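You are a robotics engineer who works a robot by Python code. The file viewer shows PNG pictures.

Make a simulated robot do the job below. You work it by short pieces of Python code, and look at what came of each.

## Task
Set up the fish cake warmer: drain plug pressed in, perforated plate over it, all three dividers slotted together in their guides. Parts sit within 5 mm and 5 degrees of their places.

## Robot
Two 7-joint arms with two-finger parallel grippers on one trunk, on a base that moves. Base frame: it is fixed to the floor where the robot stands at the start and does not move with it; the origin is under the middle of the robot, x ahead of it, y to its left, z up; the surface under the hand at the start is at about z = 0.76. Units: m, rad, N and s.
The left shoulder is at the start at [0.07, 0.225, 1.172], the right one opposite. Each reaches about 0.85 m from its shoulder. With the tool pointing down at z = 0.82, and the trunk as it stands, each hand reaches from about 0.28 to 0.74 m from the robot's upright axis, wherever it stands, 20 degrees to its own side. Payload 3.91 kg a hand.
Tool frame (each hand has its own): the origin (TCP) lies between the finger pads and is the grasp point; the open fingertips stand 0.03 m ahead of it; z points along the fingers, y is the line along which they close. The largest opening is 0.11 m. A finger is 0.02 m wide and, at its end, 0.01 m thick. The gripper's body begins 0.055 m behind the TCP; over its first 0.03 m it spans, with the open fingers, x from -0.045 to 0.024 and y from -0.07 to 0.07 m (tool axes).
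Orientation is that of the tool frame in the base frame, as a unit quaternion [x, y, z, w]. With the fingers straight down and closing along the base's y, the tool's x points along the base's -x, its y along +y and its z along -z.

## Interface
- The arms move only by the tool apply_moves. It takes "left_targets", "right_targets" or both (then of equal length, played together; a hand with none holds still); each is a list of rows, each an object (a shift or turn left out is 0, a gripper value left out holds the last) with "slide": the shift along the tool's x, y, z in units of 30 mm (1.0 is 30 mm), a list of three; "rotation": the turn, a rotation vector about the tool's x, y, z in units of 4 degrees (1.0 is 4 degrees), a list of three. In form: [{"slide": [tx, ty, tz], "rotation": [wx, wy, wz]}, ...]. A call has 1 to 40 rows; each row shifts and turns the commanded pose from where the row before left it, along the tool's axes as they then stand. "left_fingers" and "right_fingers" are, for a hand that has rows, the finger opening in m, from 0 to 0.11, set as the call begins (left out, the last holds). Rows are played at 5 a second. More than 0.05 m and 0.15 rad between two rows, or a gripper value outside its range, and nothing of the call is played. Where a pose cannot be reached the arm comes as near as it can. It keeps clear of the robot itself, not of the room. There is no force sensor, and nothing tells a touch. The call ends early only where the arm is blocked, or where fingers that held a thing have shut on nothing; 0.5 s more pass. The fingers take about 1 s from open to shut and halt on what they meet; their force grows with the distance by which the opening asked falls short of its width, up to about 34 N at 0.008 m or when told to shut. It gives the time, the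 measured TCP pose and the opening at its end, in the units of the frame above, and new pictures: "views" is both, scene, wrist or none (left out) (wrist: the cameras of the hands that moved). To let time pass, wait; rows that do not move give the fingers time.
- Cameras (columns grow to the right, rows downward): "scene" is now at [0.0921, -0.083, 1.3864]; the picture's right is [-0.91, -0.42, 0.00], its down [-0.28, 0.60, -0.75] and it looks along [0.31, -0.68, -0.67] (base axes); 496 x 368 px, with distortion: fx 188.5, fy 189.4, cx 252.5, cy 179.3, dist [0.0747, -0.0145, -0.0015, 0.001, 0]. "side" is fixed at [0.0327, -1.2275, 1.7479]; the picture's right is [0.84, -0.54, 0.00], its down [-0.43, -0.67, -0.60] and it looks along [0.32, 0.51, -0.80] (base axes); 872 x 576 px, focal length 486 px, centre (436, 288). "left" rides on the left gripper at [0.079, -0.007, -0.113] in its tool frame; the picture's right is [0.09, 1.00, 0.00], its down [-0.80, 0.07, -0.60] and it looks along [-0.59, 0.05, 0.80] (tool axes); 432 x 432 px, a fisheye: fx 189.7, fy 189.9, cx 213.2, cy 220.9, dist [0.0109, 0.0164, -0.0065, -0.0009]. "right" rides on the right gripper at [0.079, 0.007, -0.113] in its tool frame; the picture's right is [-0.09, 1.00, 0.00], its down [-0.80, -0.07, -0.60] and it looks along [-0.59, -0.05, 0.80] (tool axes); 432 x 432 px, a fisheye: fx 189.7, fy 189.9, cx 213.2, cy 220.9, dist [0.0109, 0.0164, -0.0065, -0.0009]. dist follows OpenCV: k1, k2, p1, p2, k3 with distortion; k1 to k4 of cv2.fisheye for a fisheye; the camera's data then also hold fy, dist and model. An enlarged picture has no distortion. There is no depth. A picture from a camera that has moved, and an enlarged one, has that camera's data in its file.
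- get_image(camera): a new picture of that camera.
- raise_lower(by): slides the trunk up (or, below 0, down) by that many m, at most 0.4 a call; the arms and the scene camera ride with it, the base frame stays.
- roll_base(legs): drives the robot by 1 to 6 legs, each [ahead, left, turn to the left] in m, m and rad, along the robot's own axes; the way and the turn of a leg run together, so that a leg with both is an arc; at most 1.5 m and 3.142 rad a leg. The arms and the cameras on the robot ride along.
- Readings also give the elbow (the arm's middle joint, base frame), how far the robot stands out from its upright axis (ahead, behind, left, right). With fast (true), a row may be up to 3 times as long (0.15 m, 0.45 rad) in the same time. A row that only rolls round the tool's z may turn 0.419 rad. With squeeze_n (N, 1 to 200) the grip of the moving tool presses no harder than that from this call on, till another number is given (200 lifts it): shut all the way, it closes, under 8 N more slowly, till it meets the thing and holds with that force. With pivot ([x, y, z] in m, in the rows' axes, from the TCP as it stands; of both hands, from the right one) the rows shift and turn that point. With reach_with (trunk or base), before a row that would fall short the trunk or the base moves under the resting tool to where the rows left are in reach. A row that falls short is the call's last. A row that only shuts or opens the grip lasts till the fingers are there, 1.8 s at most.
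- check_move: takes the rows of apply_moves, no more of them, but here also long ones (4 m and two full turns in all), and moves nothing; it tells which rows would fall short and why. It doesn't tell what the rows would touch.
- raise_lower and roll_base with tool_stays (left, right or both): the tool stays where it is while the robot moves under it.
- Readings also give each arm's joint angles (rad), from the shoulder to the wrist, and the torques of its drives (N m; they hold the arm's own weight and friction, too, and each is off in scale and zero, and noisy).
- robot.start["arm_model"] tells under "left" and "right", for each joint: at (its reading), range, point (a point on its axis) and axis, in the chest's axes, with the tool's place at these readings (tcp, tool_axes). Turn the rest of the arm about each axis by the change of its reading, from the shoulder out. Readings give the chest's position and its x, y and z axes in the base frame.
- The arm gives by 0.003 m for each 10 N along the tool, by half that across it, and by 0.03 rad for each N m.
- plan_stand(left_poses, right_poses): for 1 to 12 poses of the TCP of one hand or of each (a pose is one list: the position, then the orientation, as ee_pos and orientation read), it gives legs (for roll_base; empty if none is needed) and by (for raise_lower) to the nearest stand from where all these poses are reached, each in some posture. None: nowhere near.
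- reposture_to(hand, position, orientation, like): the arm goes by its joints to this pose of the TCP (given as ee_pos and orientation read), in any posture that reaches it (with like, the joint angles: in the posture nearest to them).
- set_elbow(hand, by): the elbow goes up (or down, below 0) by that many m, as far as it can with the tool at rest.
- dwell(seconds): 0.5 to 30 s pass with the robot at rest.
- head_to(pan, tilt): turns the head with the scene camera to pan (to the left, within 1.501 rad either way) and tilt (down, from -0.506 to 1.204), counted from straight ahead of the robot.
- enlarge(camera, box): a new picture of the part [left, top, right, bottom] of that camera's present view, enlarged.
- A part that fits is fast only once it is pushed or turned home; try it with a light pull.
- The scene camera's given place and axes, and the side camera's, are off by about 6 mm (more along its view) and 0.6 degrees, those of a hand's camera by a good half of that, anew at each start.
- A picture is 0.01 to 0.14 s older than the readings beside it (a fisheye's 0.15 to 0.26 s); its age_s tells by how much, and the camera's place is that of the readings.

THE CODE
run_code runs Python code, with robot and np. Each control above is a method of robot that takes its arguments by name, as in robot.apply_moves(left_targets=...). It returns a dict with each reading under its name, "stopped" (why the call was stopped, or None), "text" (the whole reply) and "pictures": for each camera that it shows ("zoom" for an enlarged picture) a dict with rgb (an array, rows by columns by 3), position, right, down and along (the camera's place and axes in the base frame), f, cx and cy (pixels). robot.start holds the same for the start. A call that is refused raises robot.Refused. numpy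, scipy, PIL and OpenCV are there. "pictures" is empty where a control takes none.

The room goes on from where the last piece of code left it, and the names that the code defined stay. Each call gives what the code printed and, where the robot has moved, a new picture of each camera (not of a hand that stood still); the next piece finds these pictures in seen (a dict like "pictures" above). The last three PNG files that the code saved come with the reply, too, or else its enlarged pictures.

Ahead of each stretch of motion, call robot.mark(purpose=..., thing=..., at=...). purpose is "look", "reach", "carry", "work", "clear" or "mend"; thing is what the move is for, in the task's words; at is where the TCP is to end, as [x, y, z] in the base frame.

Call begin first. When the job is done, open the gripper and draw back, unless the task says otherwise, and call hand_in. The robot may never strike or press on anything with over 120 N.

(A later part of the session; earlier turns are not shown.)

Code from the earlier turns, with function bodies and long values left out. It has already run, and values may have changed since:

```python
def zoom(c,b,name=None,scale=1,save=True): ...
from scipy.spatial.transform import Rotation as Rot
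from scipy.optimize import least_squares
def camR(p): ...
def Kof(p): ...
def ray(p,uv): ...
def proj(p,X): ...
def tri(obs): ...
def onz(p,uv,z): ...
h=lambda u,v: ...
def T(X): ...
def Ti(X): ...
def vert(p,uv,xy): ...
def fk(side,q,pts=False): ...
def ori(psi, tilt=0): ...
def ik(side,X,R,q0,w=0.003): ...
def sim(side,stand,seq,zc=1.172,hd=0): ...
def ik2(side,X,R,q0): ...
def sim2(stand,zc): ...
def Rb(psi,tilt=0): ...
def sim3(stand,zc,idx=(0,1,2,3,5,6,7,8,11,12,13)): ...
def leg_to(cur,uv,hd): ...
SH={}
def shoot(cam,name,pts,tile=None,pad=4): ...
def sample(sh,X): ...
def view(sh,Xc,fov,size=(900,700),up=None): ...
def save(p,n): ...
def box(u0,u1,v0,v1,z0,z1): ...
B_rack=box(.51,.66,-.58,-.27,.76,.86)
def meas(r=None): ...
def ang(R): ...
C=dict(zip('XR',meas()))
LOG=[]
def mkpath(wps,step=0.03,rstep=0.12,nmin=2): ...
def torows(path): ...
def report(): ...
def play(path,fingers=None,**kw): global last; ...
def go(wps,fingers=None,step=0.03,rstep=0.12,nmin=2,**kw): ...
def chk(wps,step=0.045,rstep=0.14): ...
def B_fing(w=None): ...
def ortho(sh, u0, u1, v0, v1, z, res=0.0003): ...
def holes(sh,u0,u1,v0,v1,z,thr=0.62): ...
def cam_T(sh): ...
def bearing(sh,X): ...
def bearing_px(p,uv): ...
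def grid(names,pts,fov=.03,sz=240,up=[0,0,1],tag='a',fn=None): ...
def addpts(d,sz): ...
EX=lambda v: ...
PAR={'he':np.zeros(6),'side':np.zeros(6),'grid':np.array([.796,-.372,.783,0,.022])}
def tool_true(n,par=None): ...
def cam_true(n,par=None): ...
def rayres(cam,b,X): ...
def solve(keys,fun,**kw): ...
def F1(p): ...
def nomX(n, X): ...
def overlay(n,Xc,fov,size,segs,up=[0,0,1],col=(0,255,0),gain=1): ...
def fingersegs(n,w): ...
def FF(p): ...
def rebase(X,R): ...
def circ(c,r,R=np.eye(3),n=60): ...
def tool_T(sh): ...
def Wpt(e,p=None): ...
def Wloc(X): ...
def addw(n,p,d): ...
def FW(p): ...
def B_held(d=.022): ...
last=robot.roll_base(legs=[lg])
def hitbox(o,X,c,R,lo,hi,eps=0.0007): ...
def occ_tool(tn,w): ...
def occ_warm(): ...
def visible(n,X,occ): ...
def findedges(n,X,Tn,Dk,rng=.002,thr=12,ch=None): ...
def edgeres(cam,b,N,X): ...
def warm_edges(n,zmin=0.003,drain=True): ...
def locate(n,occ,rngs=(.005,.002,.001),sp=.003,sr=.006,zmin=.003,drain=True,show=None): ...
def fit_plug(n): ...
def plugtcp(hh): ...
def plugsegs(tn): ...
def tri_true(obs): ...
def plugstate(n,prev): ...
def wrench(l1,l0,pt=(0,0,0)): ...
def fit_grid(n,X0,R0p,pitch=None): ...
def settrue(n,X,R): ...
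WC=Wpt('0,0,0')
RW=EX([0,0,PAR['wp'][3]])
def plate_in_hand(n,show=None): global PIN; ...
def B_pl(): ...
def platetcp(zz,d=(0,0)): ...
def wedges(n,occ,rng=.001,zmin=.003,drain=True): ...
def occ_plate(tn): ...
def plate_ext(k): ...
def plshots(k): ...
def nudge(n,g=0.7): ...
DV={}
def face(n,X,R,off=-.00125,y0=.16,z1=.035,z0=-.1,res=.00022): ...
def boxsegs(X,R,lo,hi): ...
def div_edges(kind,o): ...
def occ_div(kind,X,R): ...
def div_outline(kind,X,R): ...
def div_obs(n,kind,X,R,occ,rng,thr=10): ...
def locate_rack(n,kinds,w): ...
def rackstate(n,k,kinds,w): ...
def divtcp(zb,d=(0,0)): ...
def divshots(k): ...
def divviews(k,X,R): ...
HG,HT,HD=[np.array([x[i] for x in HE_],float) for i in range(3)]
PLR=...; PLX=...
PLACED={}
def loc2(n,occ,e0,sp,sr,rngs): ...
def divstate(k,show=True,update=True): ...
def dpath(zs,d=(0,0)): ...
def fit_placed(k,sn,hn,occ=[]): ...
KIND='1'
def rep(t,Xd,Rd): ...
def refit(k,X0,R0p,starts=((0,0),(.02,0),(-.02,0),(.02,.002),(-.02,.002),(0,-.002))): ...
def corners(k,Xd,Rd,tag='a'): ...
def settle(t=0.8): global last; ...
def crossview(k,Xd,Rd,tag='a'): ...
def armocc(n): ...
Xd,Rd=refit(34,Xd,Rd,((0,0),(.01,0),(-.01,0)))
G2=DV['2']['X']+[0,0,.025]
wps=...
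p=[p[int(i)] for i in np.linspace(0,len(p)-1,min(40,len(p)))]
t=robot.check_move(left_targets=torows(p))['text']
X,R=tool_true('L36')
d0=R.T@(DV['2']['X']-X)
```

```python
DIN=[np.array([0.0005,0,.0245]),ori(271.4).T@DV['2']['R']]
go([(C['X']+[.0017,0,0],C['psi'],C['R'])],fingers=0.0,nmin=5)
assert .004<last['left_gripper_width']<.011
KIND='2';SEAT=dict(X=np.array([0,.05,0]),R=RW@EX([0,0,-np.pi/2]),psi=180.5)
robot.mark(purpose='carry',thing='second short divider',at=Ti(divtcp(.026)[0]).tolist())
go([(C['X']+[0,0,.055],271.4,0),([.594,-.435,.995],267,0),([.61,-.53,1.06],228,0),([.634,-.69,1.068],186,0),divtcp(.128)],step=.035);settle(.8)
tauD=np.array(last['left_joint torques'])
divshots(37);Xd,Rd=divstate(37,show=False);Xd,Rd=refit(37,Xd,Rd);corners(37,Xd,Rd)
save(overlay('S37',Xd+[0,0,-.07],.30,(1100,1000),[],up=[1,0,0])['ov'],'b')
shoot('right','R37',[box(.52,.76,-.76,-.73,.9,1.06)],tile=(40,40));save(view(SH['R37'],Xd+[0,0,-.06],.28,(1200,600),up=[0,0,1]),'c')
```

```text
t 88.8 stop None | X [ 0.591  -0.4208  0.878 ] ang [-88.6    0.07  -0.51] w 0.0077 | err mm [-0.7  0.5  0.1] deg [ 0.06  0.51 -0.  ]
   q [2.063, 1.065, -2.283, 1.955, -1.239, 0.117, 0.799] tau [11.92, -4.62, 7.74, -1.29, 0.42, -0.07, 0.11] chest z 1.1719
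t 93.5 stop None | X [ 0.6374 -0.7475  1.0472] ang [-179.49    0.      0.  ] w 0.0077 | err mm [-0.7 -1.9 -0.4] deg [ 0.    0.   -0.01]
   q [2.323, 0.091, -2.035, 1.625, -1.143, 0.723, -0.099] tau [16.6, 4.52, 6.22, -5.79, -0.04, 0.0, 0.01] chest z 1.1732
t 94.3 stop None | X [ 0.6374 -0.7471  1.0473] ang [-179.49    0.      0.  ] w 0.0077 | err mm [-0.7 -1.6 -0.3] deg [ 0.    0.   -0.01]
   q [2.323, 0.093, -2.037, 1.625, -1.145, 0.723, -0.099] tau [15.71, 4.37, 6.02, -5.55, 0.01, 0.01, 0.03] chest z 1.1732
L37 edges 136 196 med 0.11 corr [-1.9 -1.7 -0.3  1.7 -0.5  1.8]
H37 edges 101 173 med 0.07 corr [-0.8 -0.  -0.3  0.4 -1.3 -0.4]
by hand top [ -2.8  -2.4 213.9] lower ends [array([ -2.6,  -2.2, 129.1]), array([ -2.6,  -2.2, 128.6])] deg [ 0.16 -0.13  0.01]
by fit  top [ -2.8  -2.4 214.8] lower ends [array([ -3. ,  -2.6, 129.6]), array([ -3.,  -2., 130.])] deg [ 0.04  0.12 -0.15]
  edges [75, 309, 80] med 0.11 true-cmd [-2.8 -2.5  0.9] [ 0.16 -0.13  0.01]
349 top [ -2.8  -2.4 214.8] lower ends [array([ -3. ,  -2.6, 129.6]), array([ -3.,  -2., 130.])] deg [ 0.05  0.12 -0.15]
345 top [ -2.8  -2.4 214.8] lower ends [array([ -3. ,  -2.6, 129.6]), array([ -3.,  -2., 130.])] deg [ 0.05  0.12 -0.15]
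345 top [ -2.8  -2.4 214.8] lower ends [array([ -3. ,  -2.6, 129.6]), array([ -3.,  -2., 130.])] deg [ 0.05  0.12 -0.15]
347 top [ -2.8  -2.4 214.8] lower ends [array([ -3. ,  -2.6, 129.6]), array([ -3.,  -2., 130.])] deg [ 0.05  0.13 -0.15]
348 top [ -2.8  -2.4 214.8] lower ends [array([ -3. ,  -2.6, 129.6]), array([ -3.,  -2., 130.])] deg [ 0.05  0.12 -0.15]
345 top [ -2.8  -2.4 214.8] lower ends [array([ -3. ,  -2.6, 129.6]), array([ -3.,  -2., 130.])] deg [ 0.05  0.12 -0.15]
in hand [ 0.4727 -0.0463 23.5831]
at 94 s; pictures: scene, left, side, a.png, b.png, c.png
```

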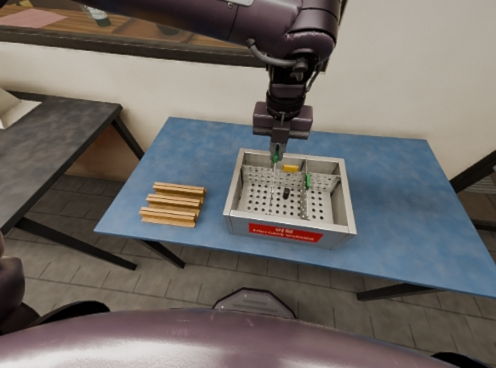

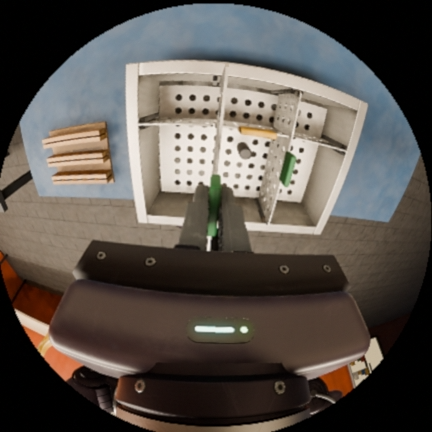

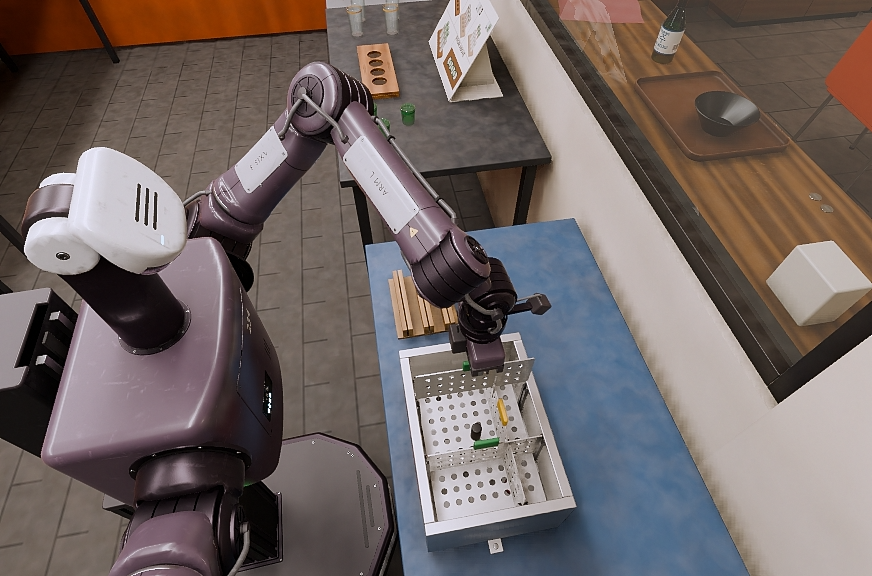

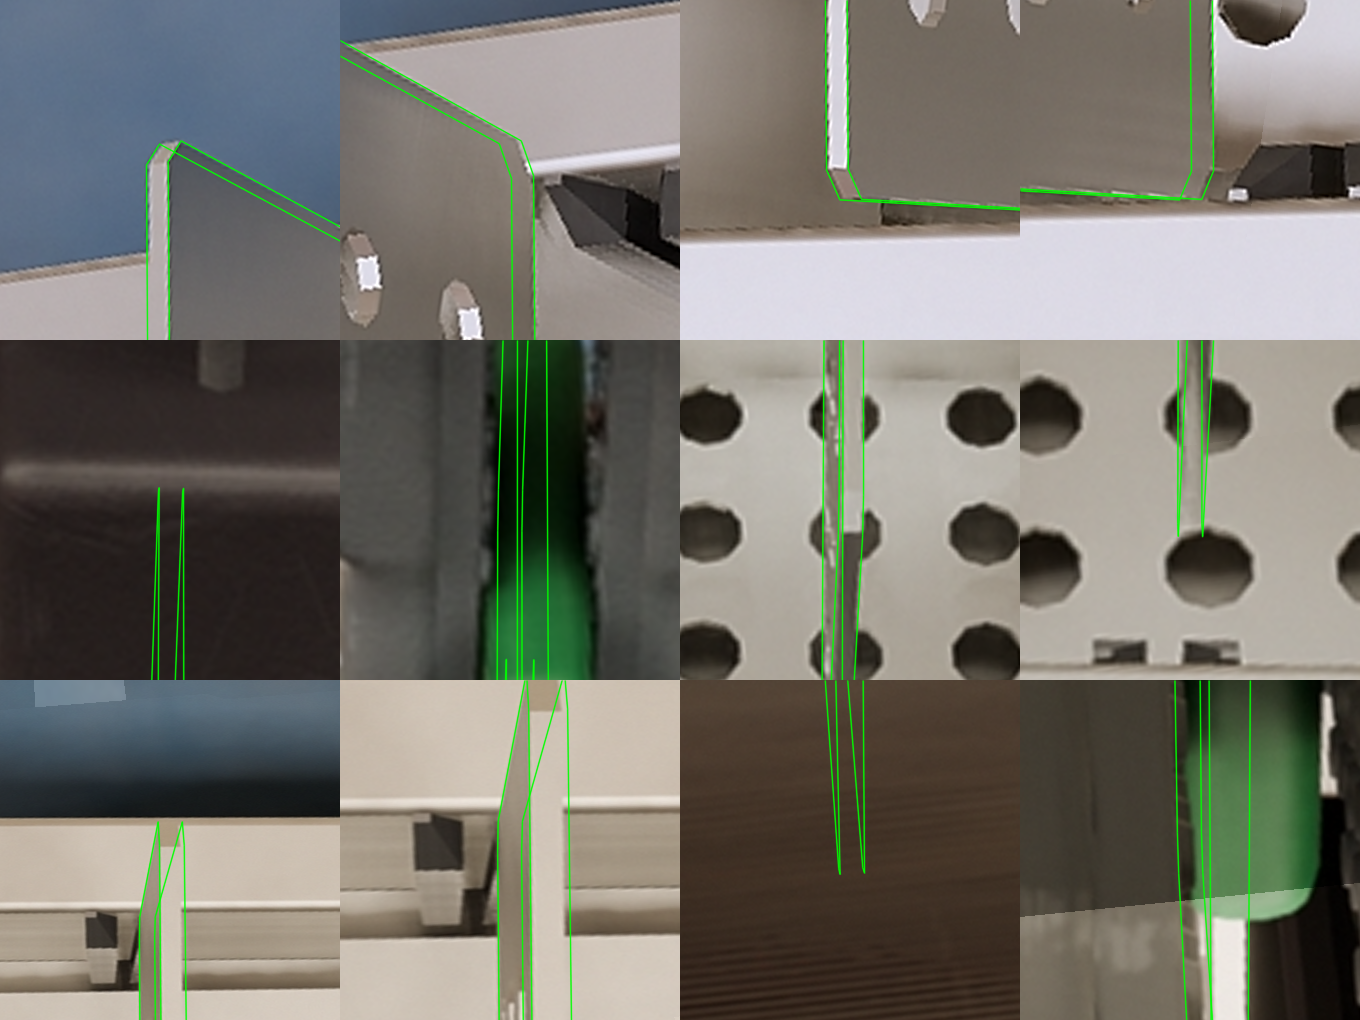

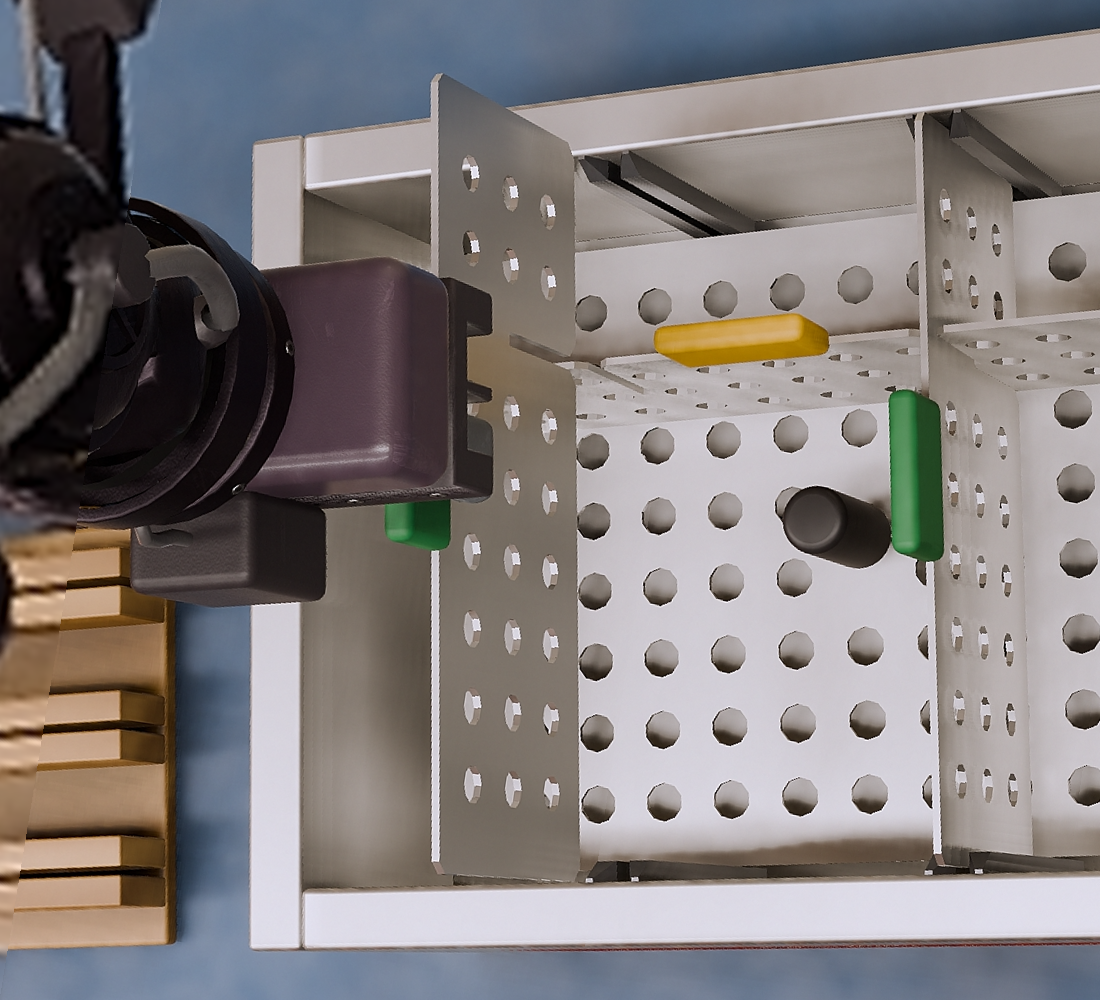

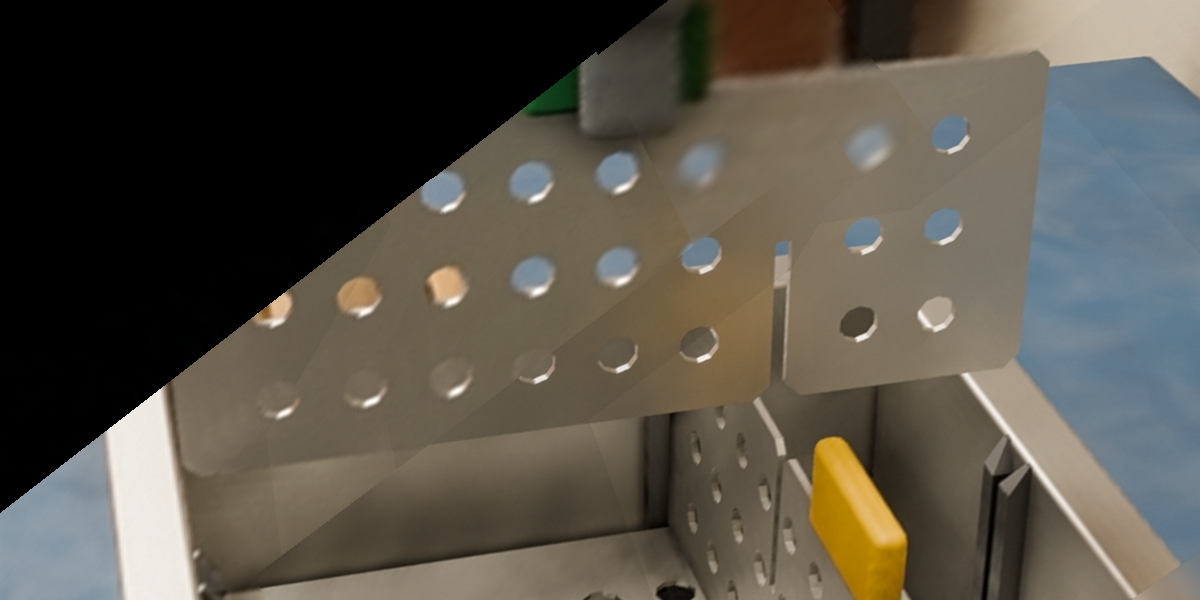

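```python
nudge('L37',.75)
play(dpath([.125,.118,.112],(.0006,.0002)));settle(.6)
divshots(38);Xd,Rd=divstate(38,show=False);Xd,Rd=refit(38,Xd,Rd,((0,0),(.01,0),(-.01,0)));wrench(last,tauD,np.array([0,0,.11]));crossview(38,Xd,Rd)
```

```text
t 95.2 stop None | X [ 0.6405 -0.7463  1.0298] ang [-179.49    0.      0.  ] w 0.0077 | err mm [ 1.8 -0.8 -0.9] deg [-0.11  0.25 -0.17]
   q [2.285, 0.087, -2.051, 1.623, -1.126, 0.686, -0.094] tau [16.53, 4.4, 6.54, -5.04, 0.1, -0.03, 0.12] chest z 1.1732
t 95.8 stop None | X [ 0.6407 -0.7465  1.0294] ang [-179.49    0.      0.  ] w 0.0077 | err mm [ 2.  -1.  -1.3] deg [-0.11  0.25 -0.17]
   q [2.285, 0.087, -2.051, 1.621, -1.124, 0.686, -0.094] tau [16.42, 4.23, 6.6, -5.35, 0.03, 0.02, 0.06] chest z 1.1732
L38 edges 115 172 med 0.09 corr [-2.9 -1.4 -0.8  0.2 -1.  -1.5]
H38 edges 103 174 med 0.07 corr [-0.9 -0.1 -0.5  0.5 -1.6 -0.3]
by hand top [  1.8  -1.6 196.1] lower ends [array([  1.5,  -2. , 110.8]), array([  1.5,  -1.4, 111.4])] deg [-0.03  0.18 -0.15]
by fit  top [  2.   -1.8 195.9] lower ends [array([  1.6,  -2. , 110.4]), array([  1.6,  -1.7, 111.3])] deg [ 0.    0.25 -0.08]
  edges [71, 301, 76] med 0.09 true-cmd [ 1.3 -1.8 -0.9] [-0.03  0.18 -0.15]
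308 top [  2.   -1.8 195.9] lower ends [array([  1.7,  -2. , 110.4]), array([  1.7,  -1.7, 111.3])] deg [ 0.    0.25 -0.08]
309 top [  2.   -1.8 195.9] lower ends [array([  1.7,  -2. , 110.4]), array([  1.7,  -1.7, 111.3])] deg [ 0.    0.25 -0.08]
309 top [  2.   -1.8 195.9] lower ends [array([  1.7,  -2. , 110.4]), array([  1.7,  -1.7, 111.3])] deg [ 0.    0.25 -0.08]
in hand [ 0.7241  0.1577 23.839 ]
wrench on tool [ 2.17  0.05 -1.33  0.04  0.65 -0.03] | force only [ 0.3  0.1 -1. ] chi2 [3.]
at 96 s; pictures: scene, left, side, a.png
```

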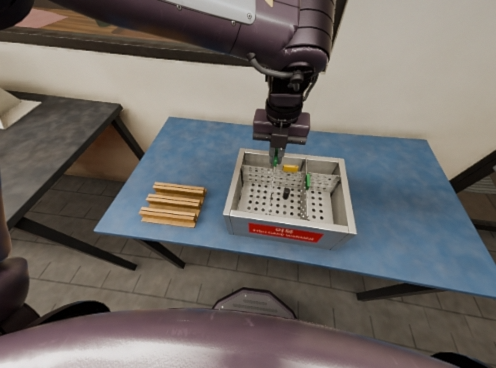

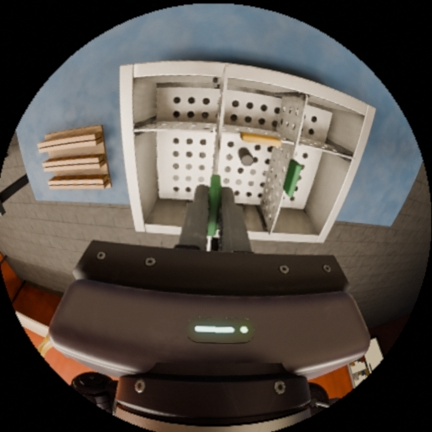

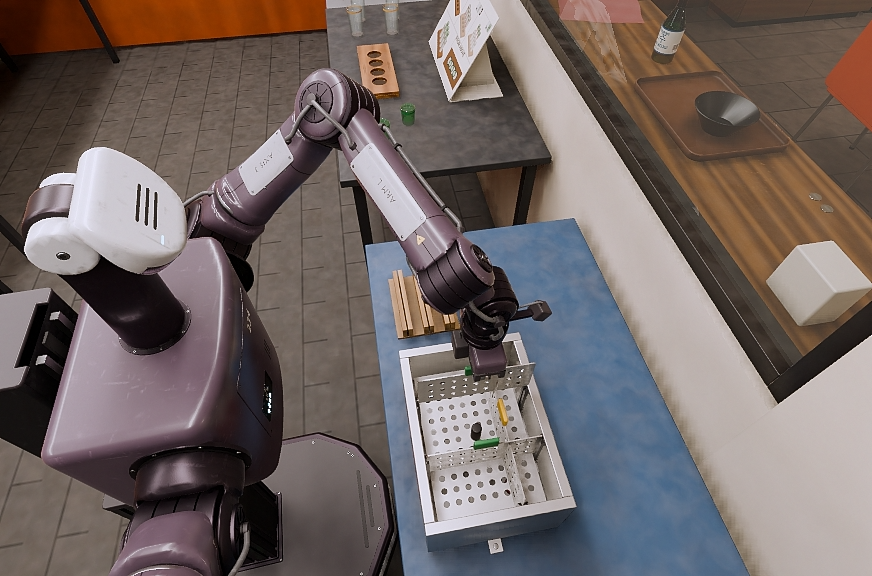

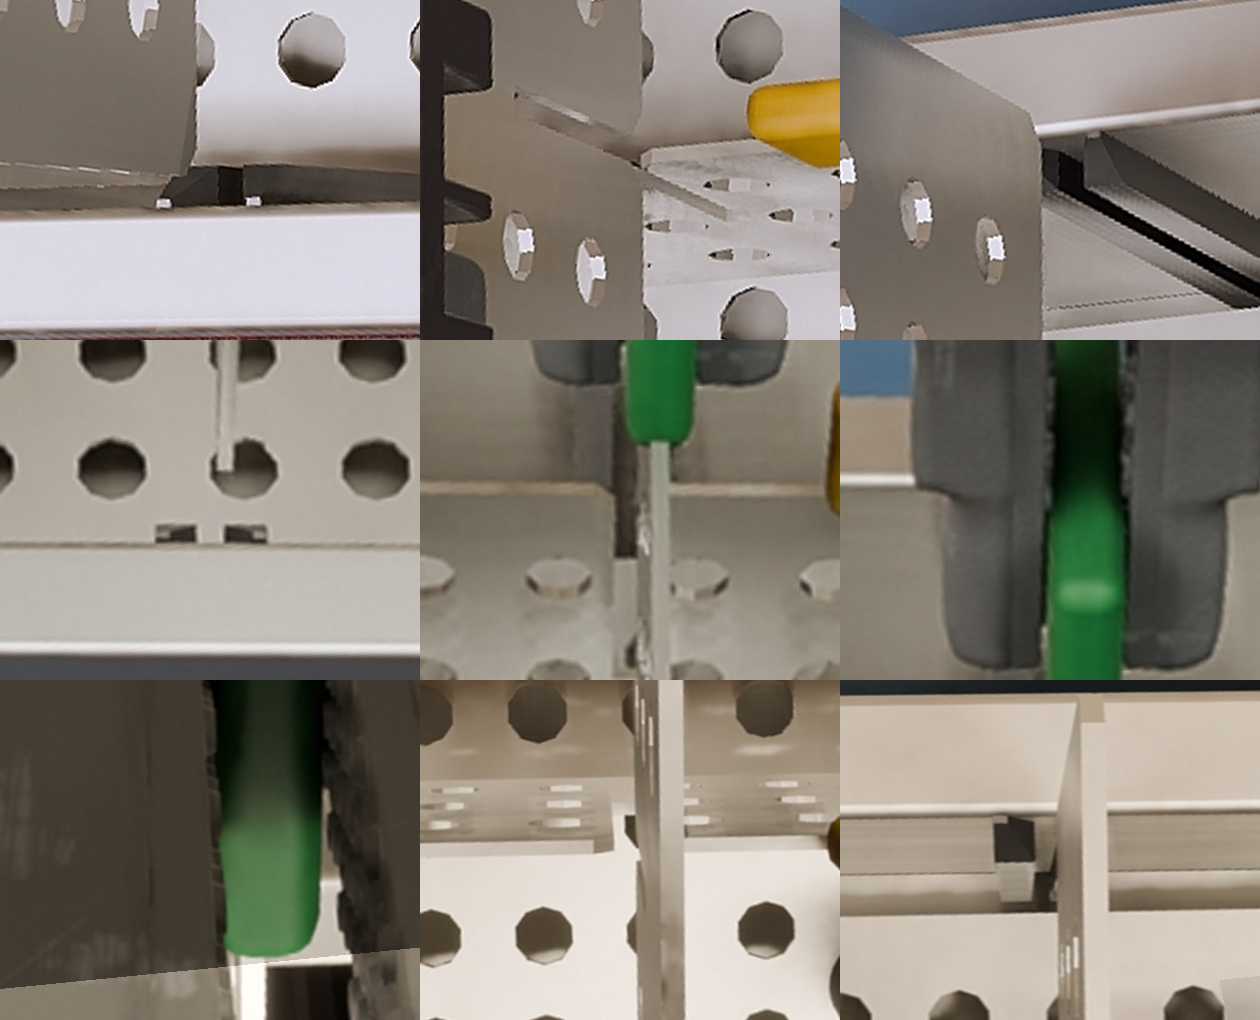

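```python
nudge('L38',.72)
play(dpath([.110,.107,.102,.097,.092,.087,.082,.077],(.0005,.0002)));settle(.5)
divshots(39);Xd,Rd=divstate(39,show=False);Xd,Rd=refit(39,Xd,Rd,((0,0),(.01,0),(-.01,0)));wrench(last,tauD,np.array([0,0,.11]))
fit_placed('3','S39','H39',armocc('L39')+occ_div(KIND,Xd,Rd));crossview(39,Xd,Rd)
```

```text
t 98.2 stop None | X [ 0.6374 -0.7432  0.9944] ang [-179.49    0.31   -0.18] w 0.0077 | err mm [-0.9  2.  -1.5] deg [ 0.11  0.01 -0.09]
   q [2.218, 0.099, -2.065, 1.665, -1.089, 0.593, -0.059] tau [16.65, 4.48, 6.11, -4.52, -0.46, -0.01, 0.11] chest z 1.1732
t 98.7 stop None | X [ 0.6374 -0.7432  0.9944] ang [-179.49    0.31   -0.18] w 0.0077 | err mm [-0.9  2.  -1.5] deg [ 0.11  0.01 -0.09]
   q [2.218, 0.099, -2.065, 1.667, -1.089, 0.593, -0.059] tau [16.42, 4.24, 5.94, -4.45, -0.51, 0.02, 0.08] chest z 1.1732
L39 edges 117 157 med 0.11 corr [-2.7 -2.2 -0.7 -0.7  1.   1. ]
H39 edges 86 178 med 0.08 corr [-0.2 -0.3  0.   0.8 -0.1 -0.2]
by hand top [ -1.1   1.  160.3] lower ends [array([-1. ,  1. , 75.4]), array([-1. ,  1. , 75.2])] deg [ 0.03 -0.07 -0.01]
by fit  top [ -1.4   0.9 160.9] lower ends [array([-1.4,  0.8, 75.9]), array([-1.4,  0.7, 75.9])] deg [-0.11  0.01  0.05]
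  edges [79, 286, 68] med 0.1 true-cmd [-1.7  0.7 -1.7] [ 0.03 -0.07 -0.01]
298 top [ -1.4   0.9 160.9] lower ends [array([-1.4,  0.8, 75.9]), array([-1.4,  0.7, 76. ])] deg [-0.11  0.02  0.05]
297 top [ -1.4   0.9 160.9] lower ends [array([-1.4,  0.8, 75.9]), array([-1.4,  0.7, 76. ])] deg [-0.11  0.02  0.05]
298 top [ -1.4   0.9 160.9] lower ends [array([-1.4,  0.8, 75.9]), array([-1.4,  0.7, 75.9])] deg [-0.11  0.01  0.05]
in hand [ 0.4416  0.2078 23.2161]
wrench on tool [ 4.88 -2.46 -1.23  0.37  1.43 -0.04] | force only [ 0.6 -1.5 -0.4] chi2 [12.2]
divider 3 top middle [ 41.4   0.3 111.2] deg [0.01 1.36 0.05] [267, 368] med 0.06
at 99 s; pictures: scene, left, side, a.png
```

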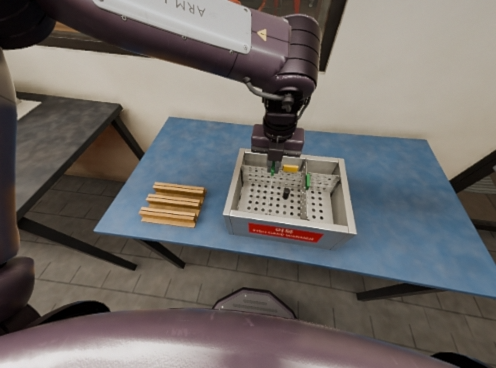

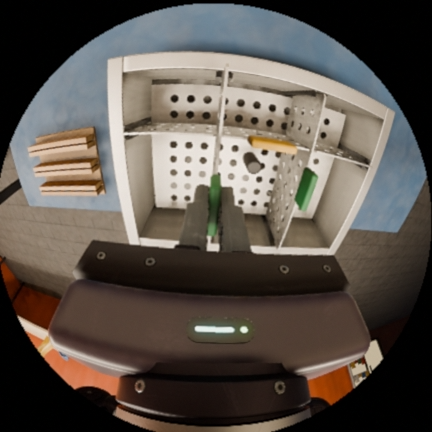

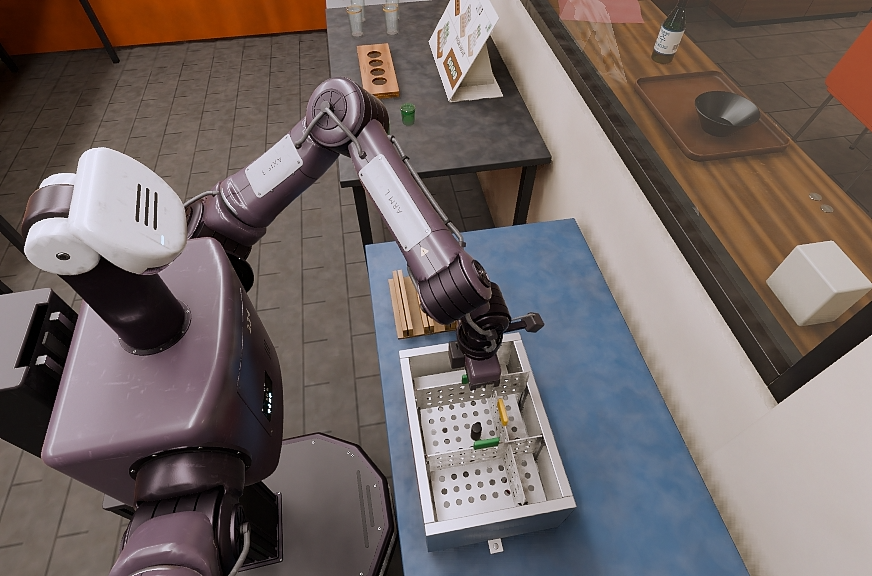

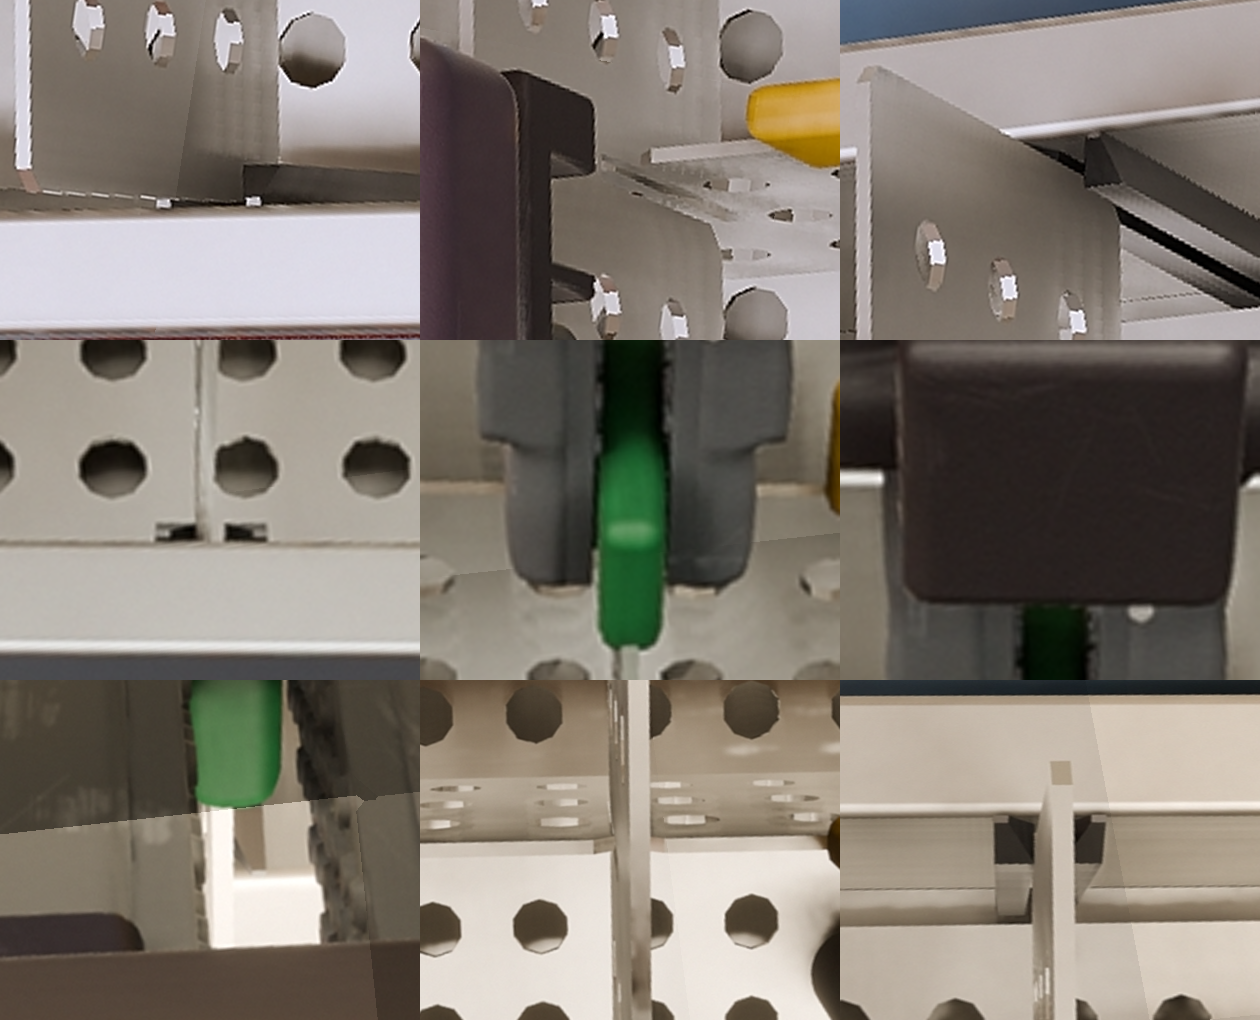

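```python
nudge('L39',.9)
play(dpath([.075,.072,.068,.064,.057,.047,.038,.031,.027,.0245],(.0002,-.0002)));settle(.5)
divshots(40);Xd,Rd=divstate(40,show=False);Xd,Rd=refit(40,Xd,Rd,((0,0),(.01,0),(-.01,0)));wrench(last,LOG[-2][1],np.array([0,0,.11]))
crossview(40,Xd,Rd)
```

```text
t 100.9 stop None | X [ 0.6394 -0.7436  0.9456] ang [-179.49    0.31   -0.18] w 0.0077 | err mm [1.1 2.1 2.8] deg [-0.03  0.1  -0.02]
   q [2.119, 0.082, -2.105, 1.66, -1.04, 0.496, -0.045] tau [14.47, 2.45, 4.35, -3.4, -0.71, 0.11, -0.07] chest z 1.1733
t 101.4 stop None | X [ 0.6394 -0.7436  0.9456] ang [-179.49    0.31   -0.18] w 0.0077 | err mm [1.1 2.1 2.8] deg [-0.03  0.1  -0.02]
   q [2.119, 0.082, -2.105, 1.66, -1.04, 0.496, -0.045] tau [14.94, 2.78, 4.53, -3.28, -0.66, 0.0, 0.04] chest z 1.1732
L40 edges 102 128 med 0.1 corr [-1.6  0.  -1.5  1.2 -2.3  0.8]
H40 edges 74 176 med 0.08 corr [-0.5 -0.4 -0.2  0.9 -0.7 -0. ]
by hand top [  0.1   0.8 112.1] lower ends [array([-0. ,  0.8, 26.9]), array([-0. ,  0.6, 27.2])] deg [-0.1   0.09  0.05]
by fit  top [  0.1   0.9 112. ] lower ends [array([-0. ,  0.6, 26.8]), array([-0. ,  0.8, 27.1])] deg [-0.15  0.06 -0.03]
  edges [61, 249, 55] med 0.12 true-cmd [-0.1  1.1  2.6] [-0.1   0.09  0.05]
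243 top [  0.    0.9 111.9] lower ends [array([-0.1,  0.7, 26.8]), array([-0.1,  0.8, 27.1])] deg [-0.14  0.07 -0.03]
245 top [  0.    0.9 111.9] lower ends [array([-0.1,  0.7, 26.8]), array([-0.1,  0.8, 27. ])] deg [-0.14  0.07 -0.03]
244 top [  0.    0.9 111.9] lower ends [array([-0.1,  0.7, 26.8]), array([-0.1,  0.8, 27.1])] deg [-0.14  0.07 -0.03]
in hand [ 0.3632  0.1269 23.3478]
wrench on tool [-0.02  1.61  5.53 -0.93 -0.01  0.07] | force only [ 0.2 -0.5  5.7] chi2 [6.9]
at 101 s; pictures: scene, left, side, a.png
```

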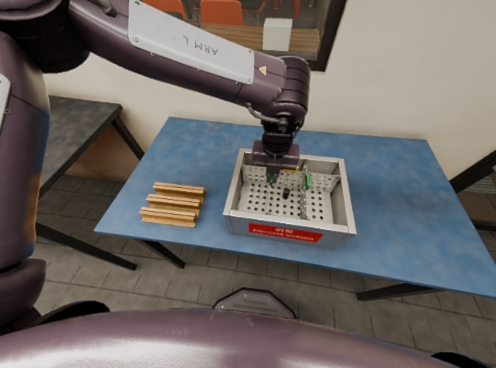

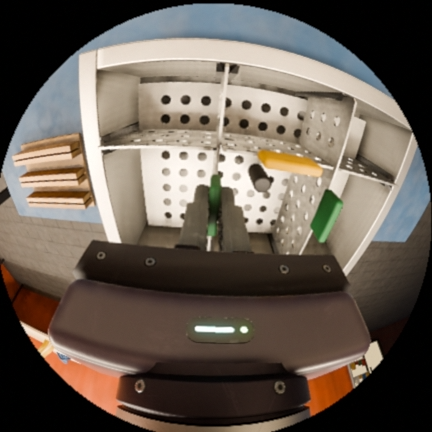

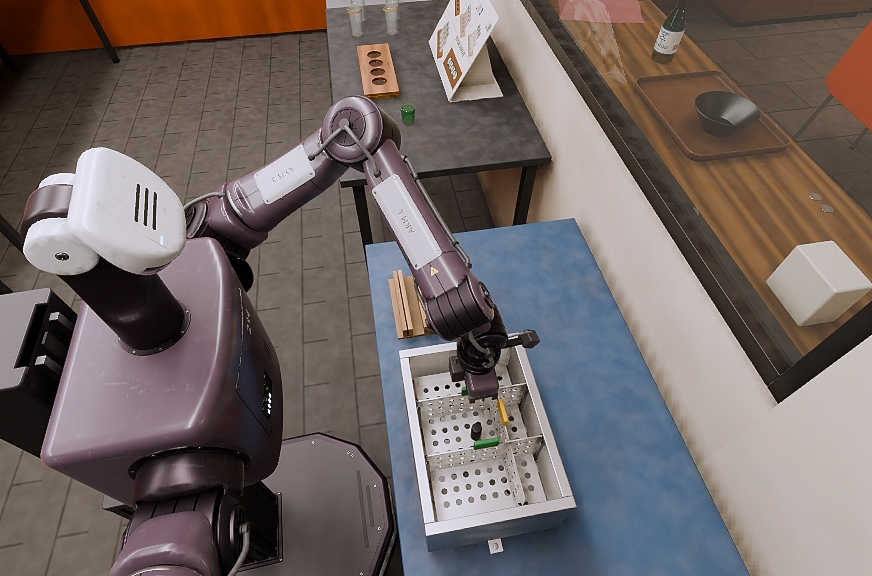

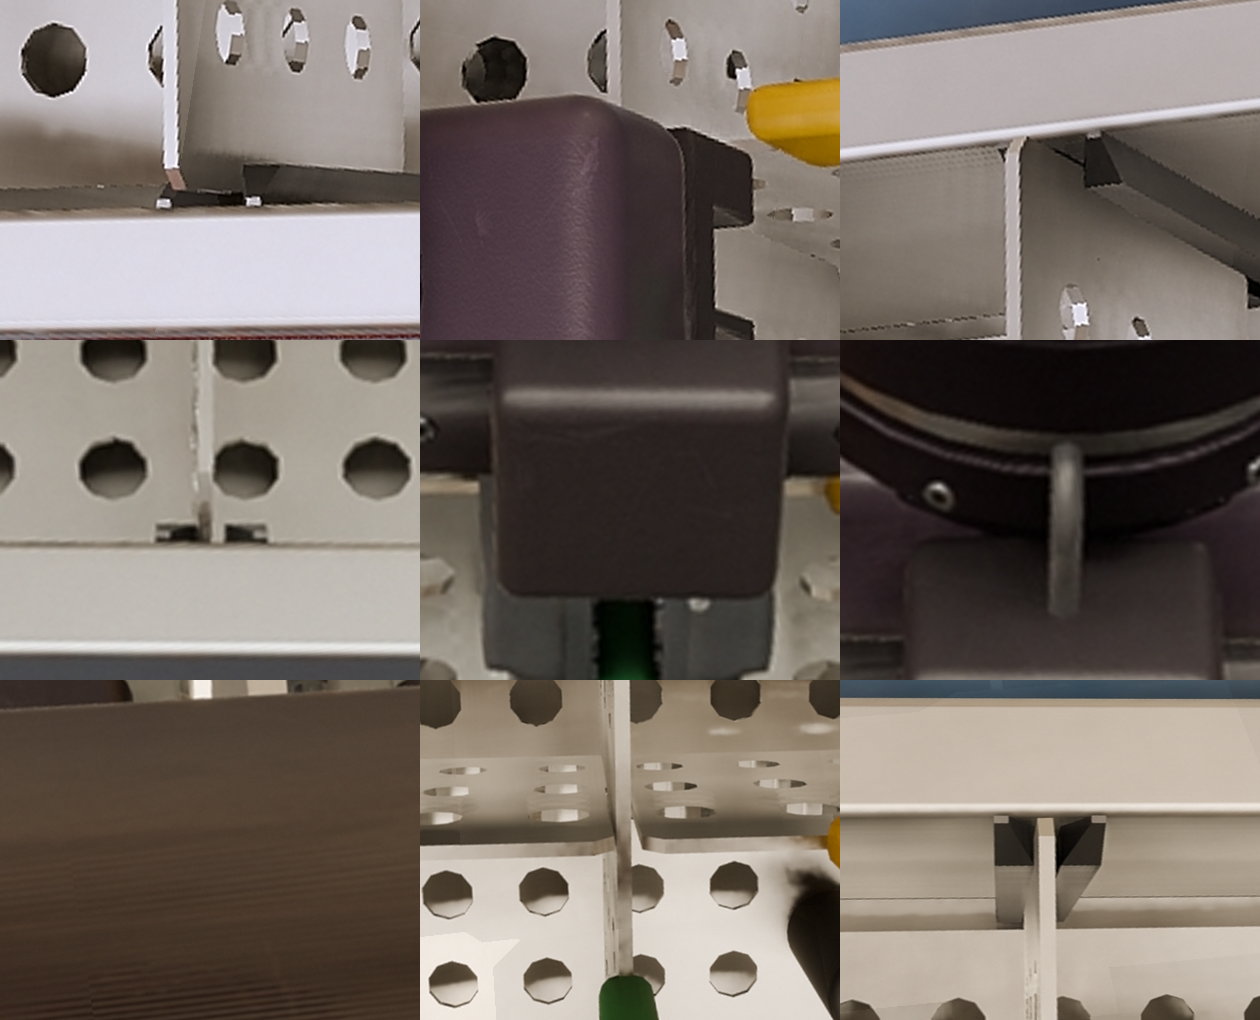

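```python
PLACED['2']=(Xd,Rd)
end=np.array([.60,-.62,1.10])
robot.mark(purpose='clear',thing='second short divider',at=Ti(end).tolist())
go([(C['X']+[0,0,.0005],C['psi'],C['R'])],fingers=0.04,nmin=1)
go([(C['X']+[0,0,.055],180.5,0),(end,180.5,0)],step=.04);settle(.8)
BW=box(.51,.77,-.97,-.62,.8,.95)
shoot('side','S41',[BW,B_rack]);shoot('scene','H41',[BW,B_rack]);shoot('left','L41',[BW],tile=(60,60))
loc2('H41',[],PAR['nH8'],.002,.002,(.002,.0008))
for k in '312': fit_placed(k,'S41','H41')
PX,PR=PLX.copy(),PLR.copy();oc=occ_warm()+[b for k,(X_,R_) in PLACED.items() for b in occ_div(k,X_,R_)]
for rng in (.002,.001,.0007):
    ob=[]
    for n in ('S41','H41'):
        Xw=PX+HG@PR.T;v=visible(n,Xw,oc);i,b,N=findedges(n,Xw[v],HT[v]@PR.T,HD[v]@PR.T,rng);ob.append((n,HG[v][i],b,N))
    s=least_squares(lambda e:np.concatenate([edgeres(cam_true(n),b,N,PX+e[:3]+g@(EX(e[3:])@PR).T)/(rng/4) for n,g,b,N in ob]),np.zeros(6),x_scale=1e-3,loss='cauchy');PX,PR=PX+s.x[:3],EX(s.x[3:])@PR
print('plate',Wloc(PX)*1e3,Rot.from_matrix(RW.T@PR).as_rotvec(degrees=True))
for n,t in (('S41','a'),('H41','b'),('L41','c')): save(view(SH[n],nomX(n,WC+[0,0,.08]),.42,(1300,1000),up=[1,0,0]),t)
```

```text
t 102.7 stop None | X [ 0.6395 -0.7426  0.9447] ang [-179.37    0.11   -0.02] w 0.0397 | err mm [1.2 3.1 1.4] deg [-0.19  0.3   0.09]
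   q [2.115, 0.08, -2.107, 1.66, -1.04, 0.494, -0.045] tau [16.44, 2.95, 5.99, -3.92, 0.05, 0.04, 0.1] chest z 1.1732
t 104.6 stop None | X [ 0.6021 -0.6188  1.1022] ang [-179.37   -0.09    0.13] w 0.0397 | err mm [2.1 1.2 2.2] deg [-0.14  0.09  0.13]
   q [2.536, 0.466, -2.107, 1.899, -1.267, 0.782, -0.293] tau [12.2, -0.81, 5.92, -5.38, -0.03, 0.12, 0.12] chest z 1.1704
t 105.4 stop None | X [ 0.6018 -0.6191  1.1019] ang [-179.37   -0.11    0.02] w 0.0397 | err mm [1.8 0.9 1.9] deg [-0.02  0.11  0.13]
   q [2.536, 0.466, -2.107, 1.901, -1.267, 0.782, -0.291] tau [12.74, -0.24, 5.66, -5.32, 0.03, 0.01, 0.05] chest z 1.1704
H41 edges 118 176 med 0.07 corr [-0.6  0.  -0.2  0.3 -1.  -0.5]
divider 3 top middle [ 41.5   0.3 111.3] deg [-0.03  1.31  0.01] [389, 392] med 0.07
divider 1 top middle [  0.  -49.1 111.9] deg [ 0.21  0.05 90.03] [323, 219] med 0.07
divider 2 top middle [  0.1  50.8 111.9] deg [  0.03  -0.1  -90.05] [313, 107] med 0.13
plate [-1.8838 -0.4735 26.2184] [-0.0367  0.0168  0.2706]
at 105 s; pictures: scene, left, side, a.png, b.png, c.png
```

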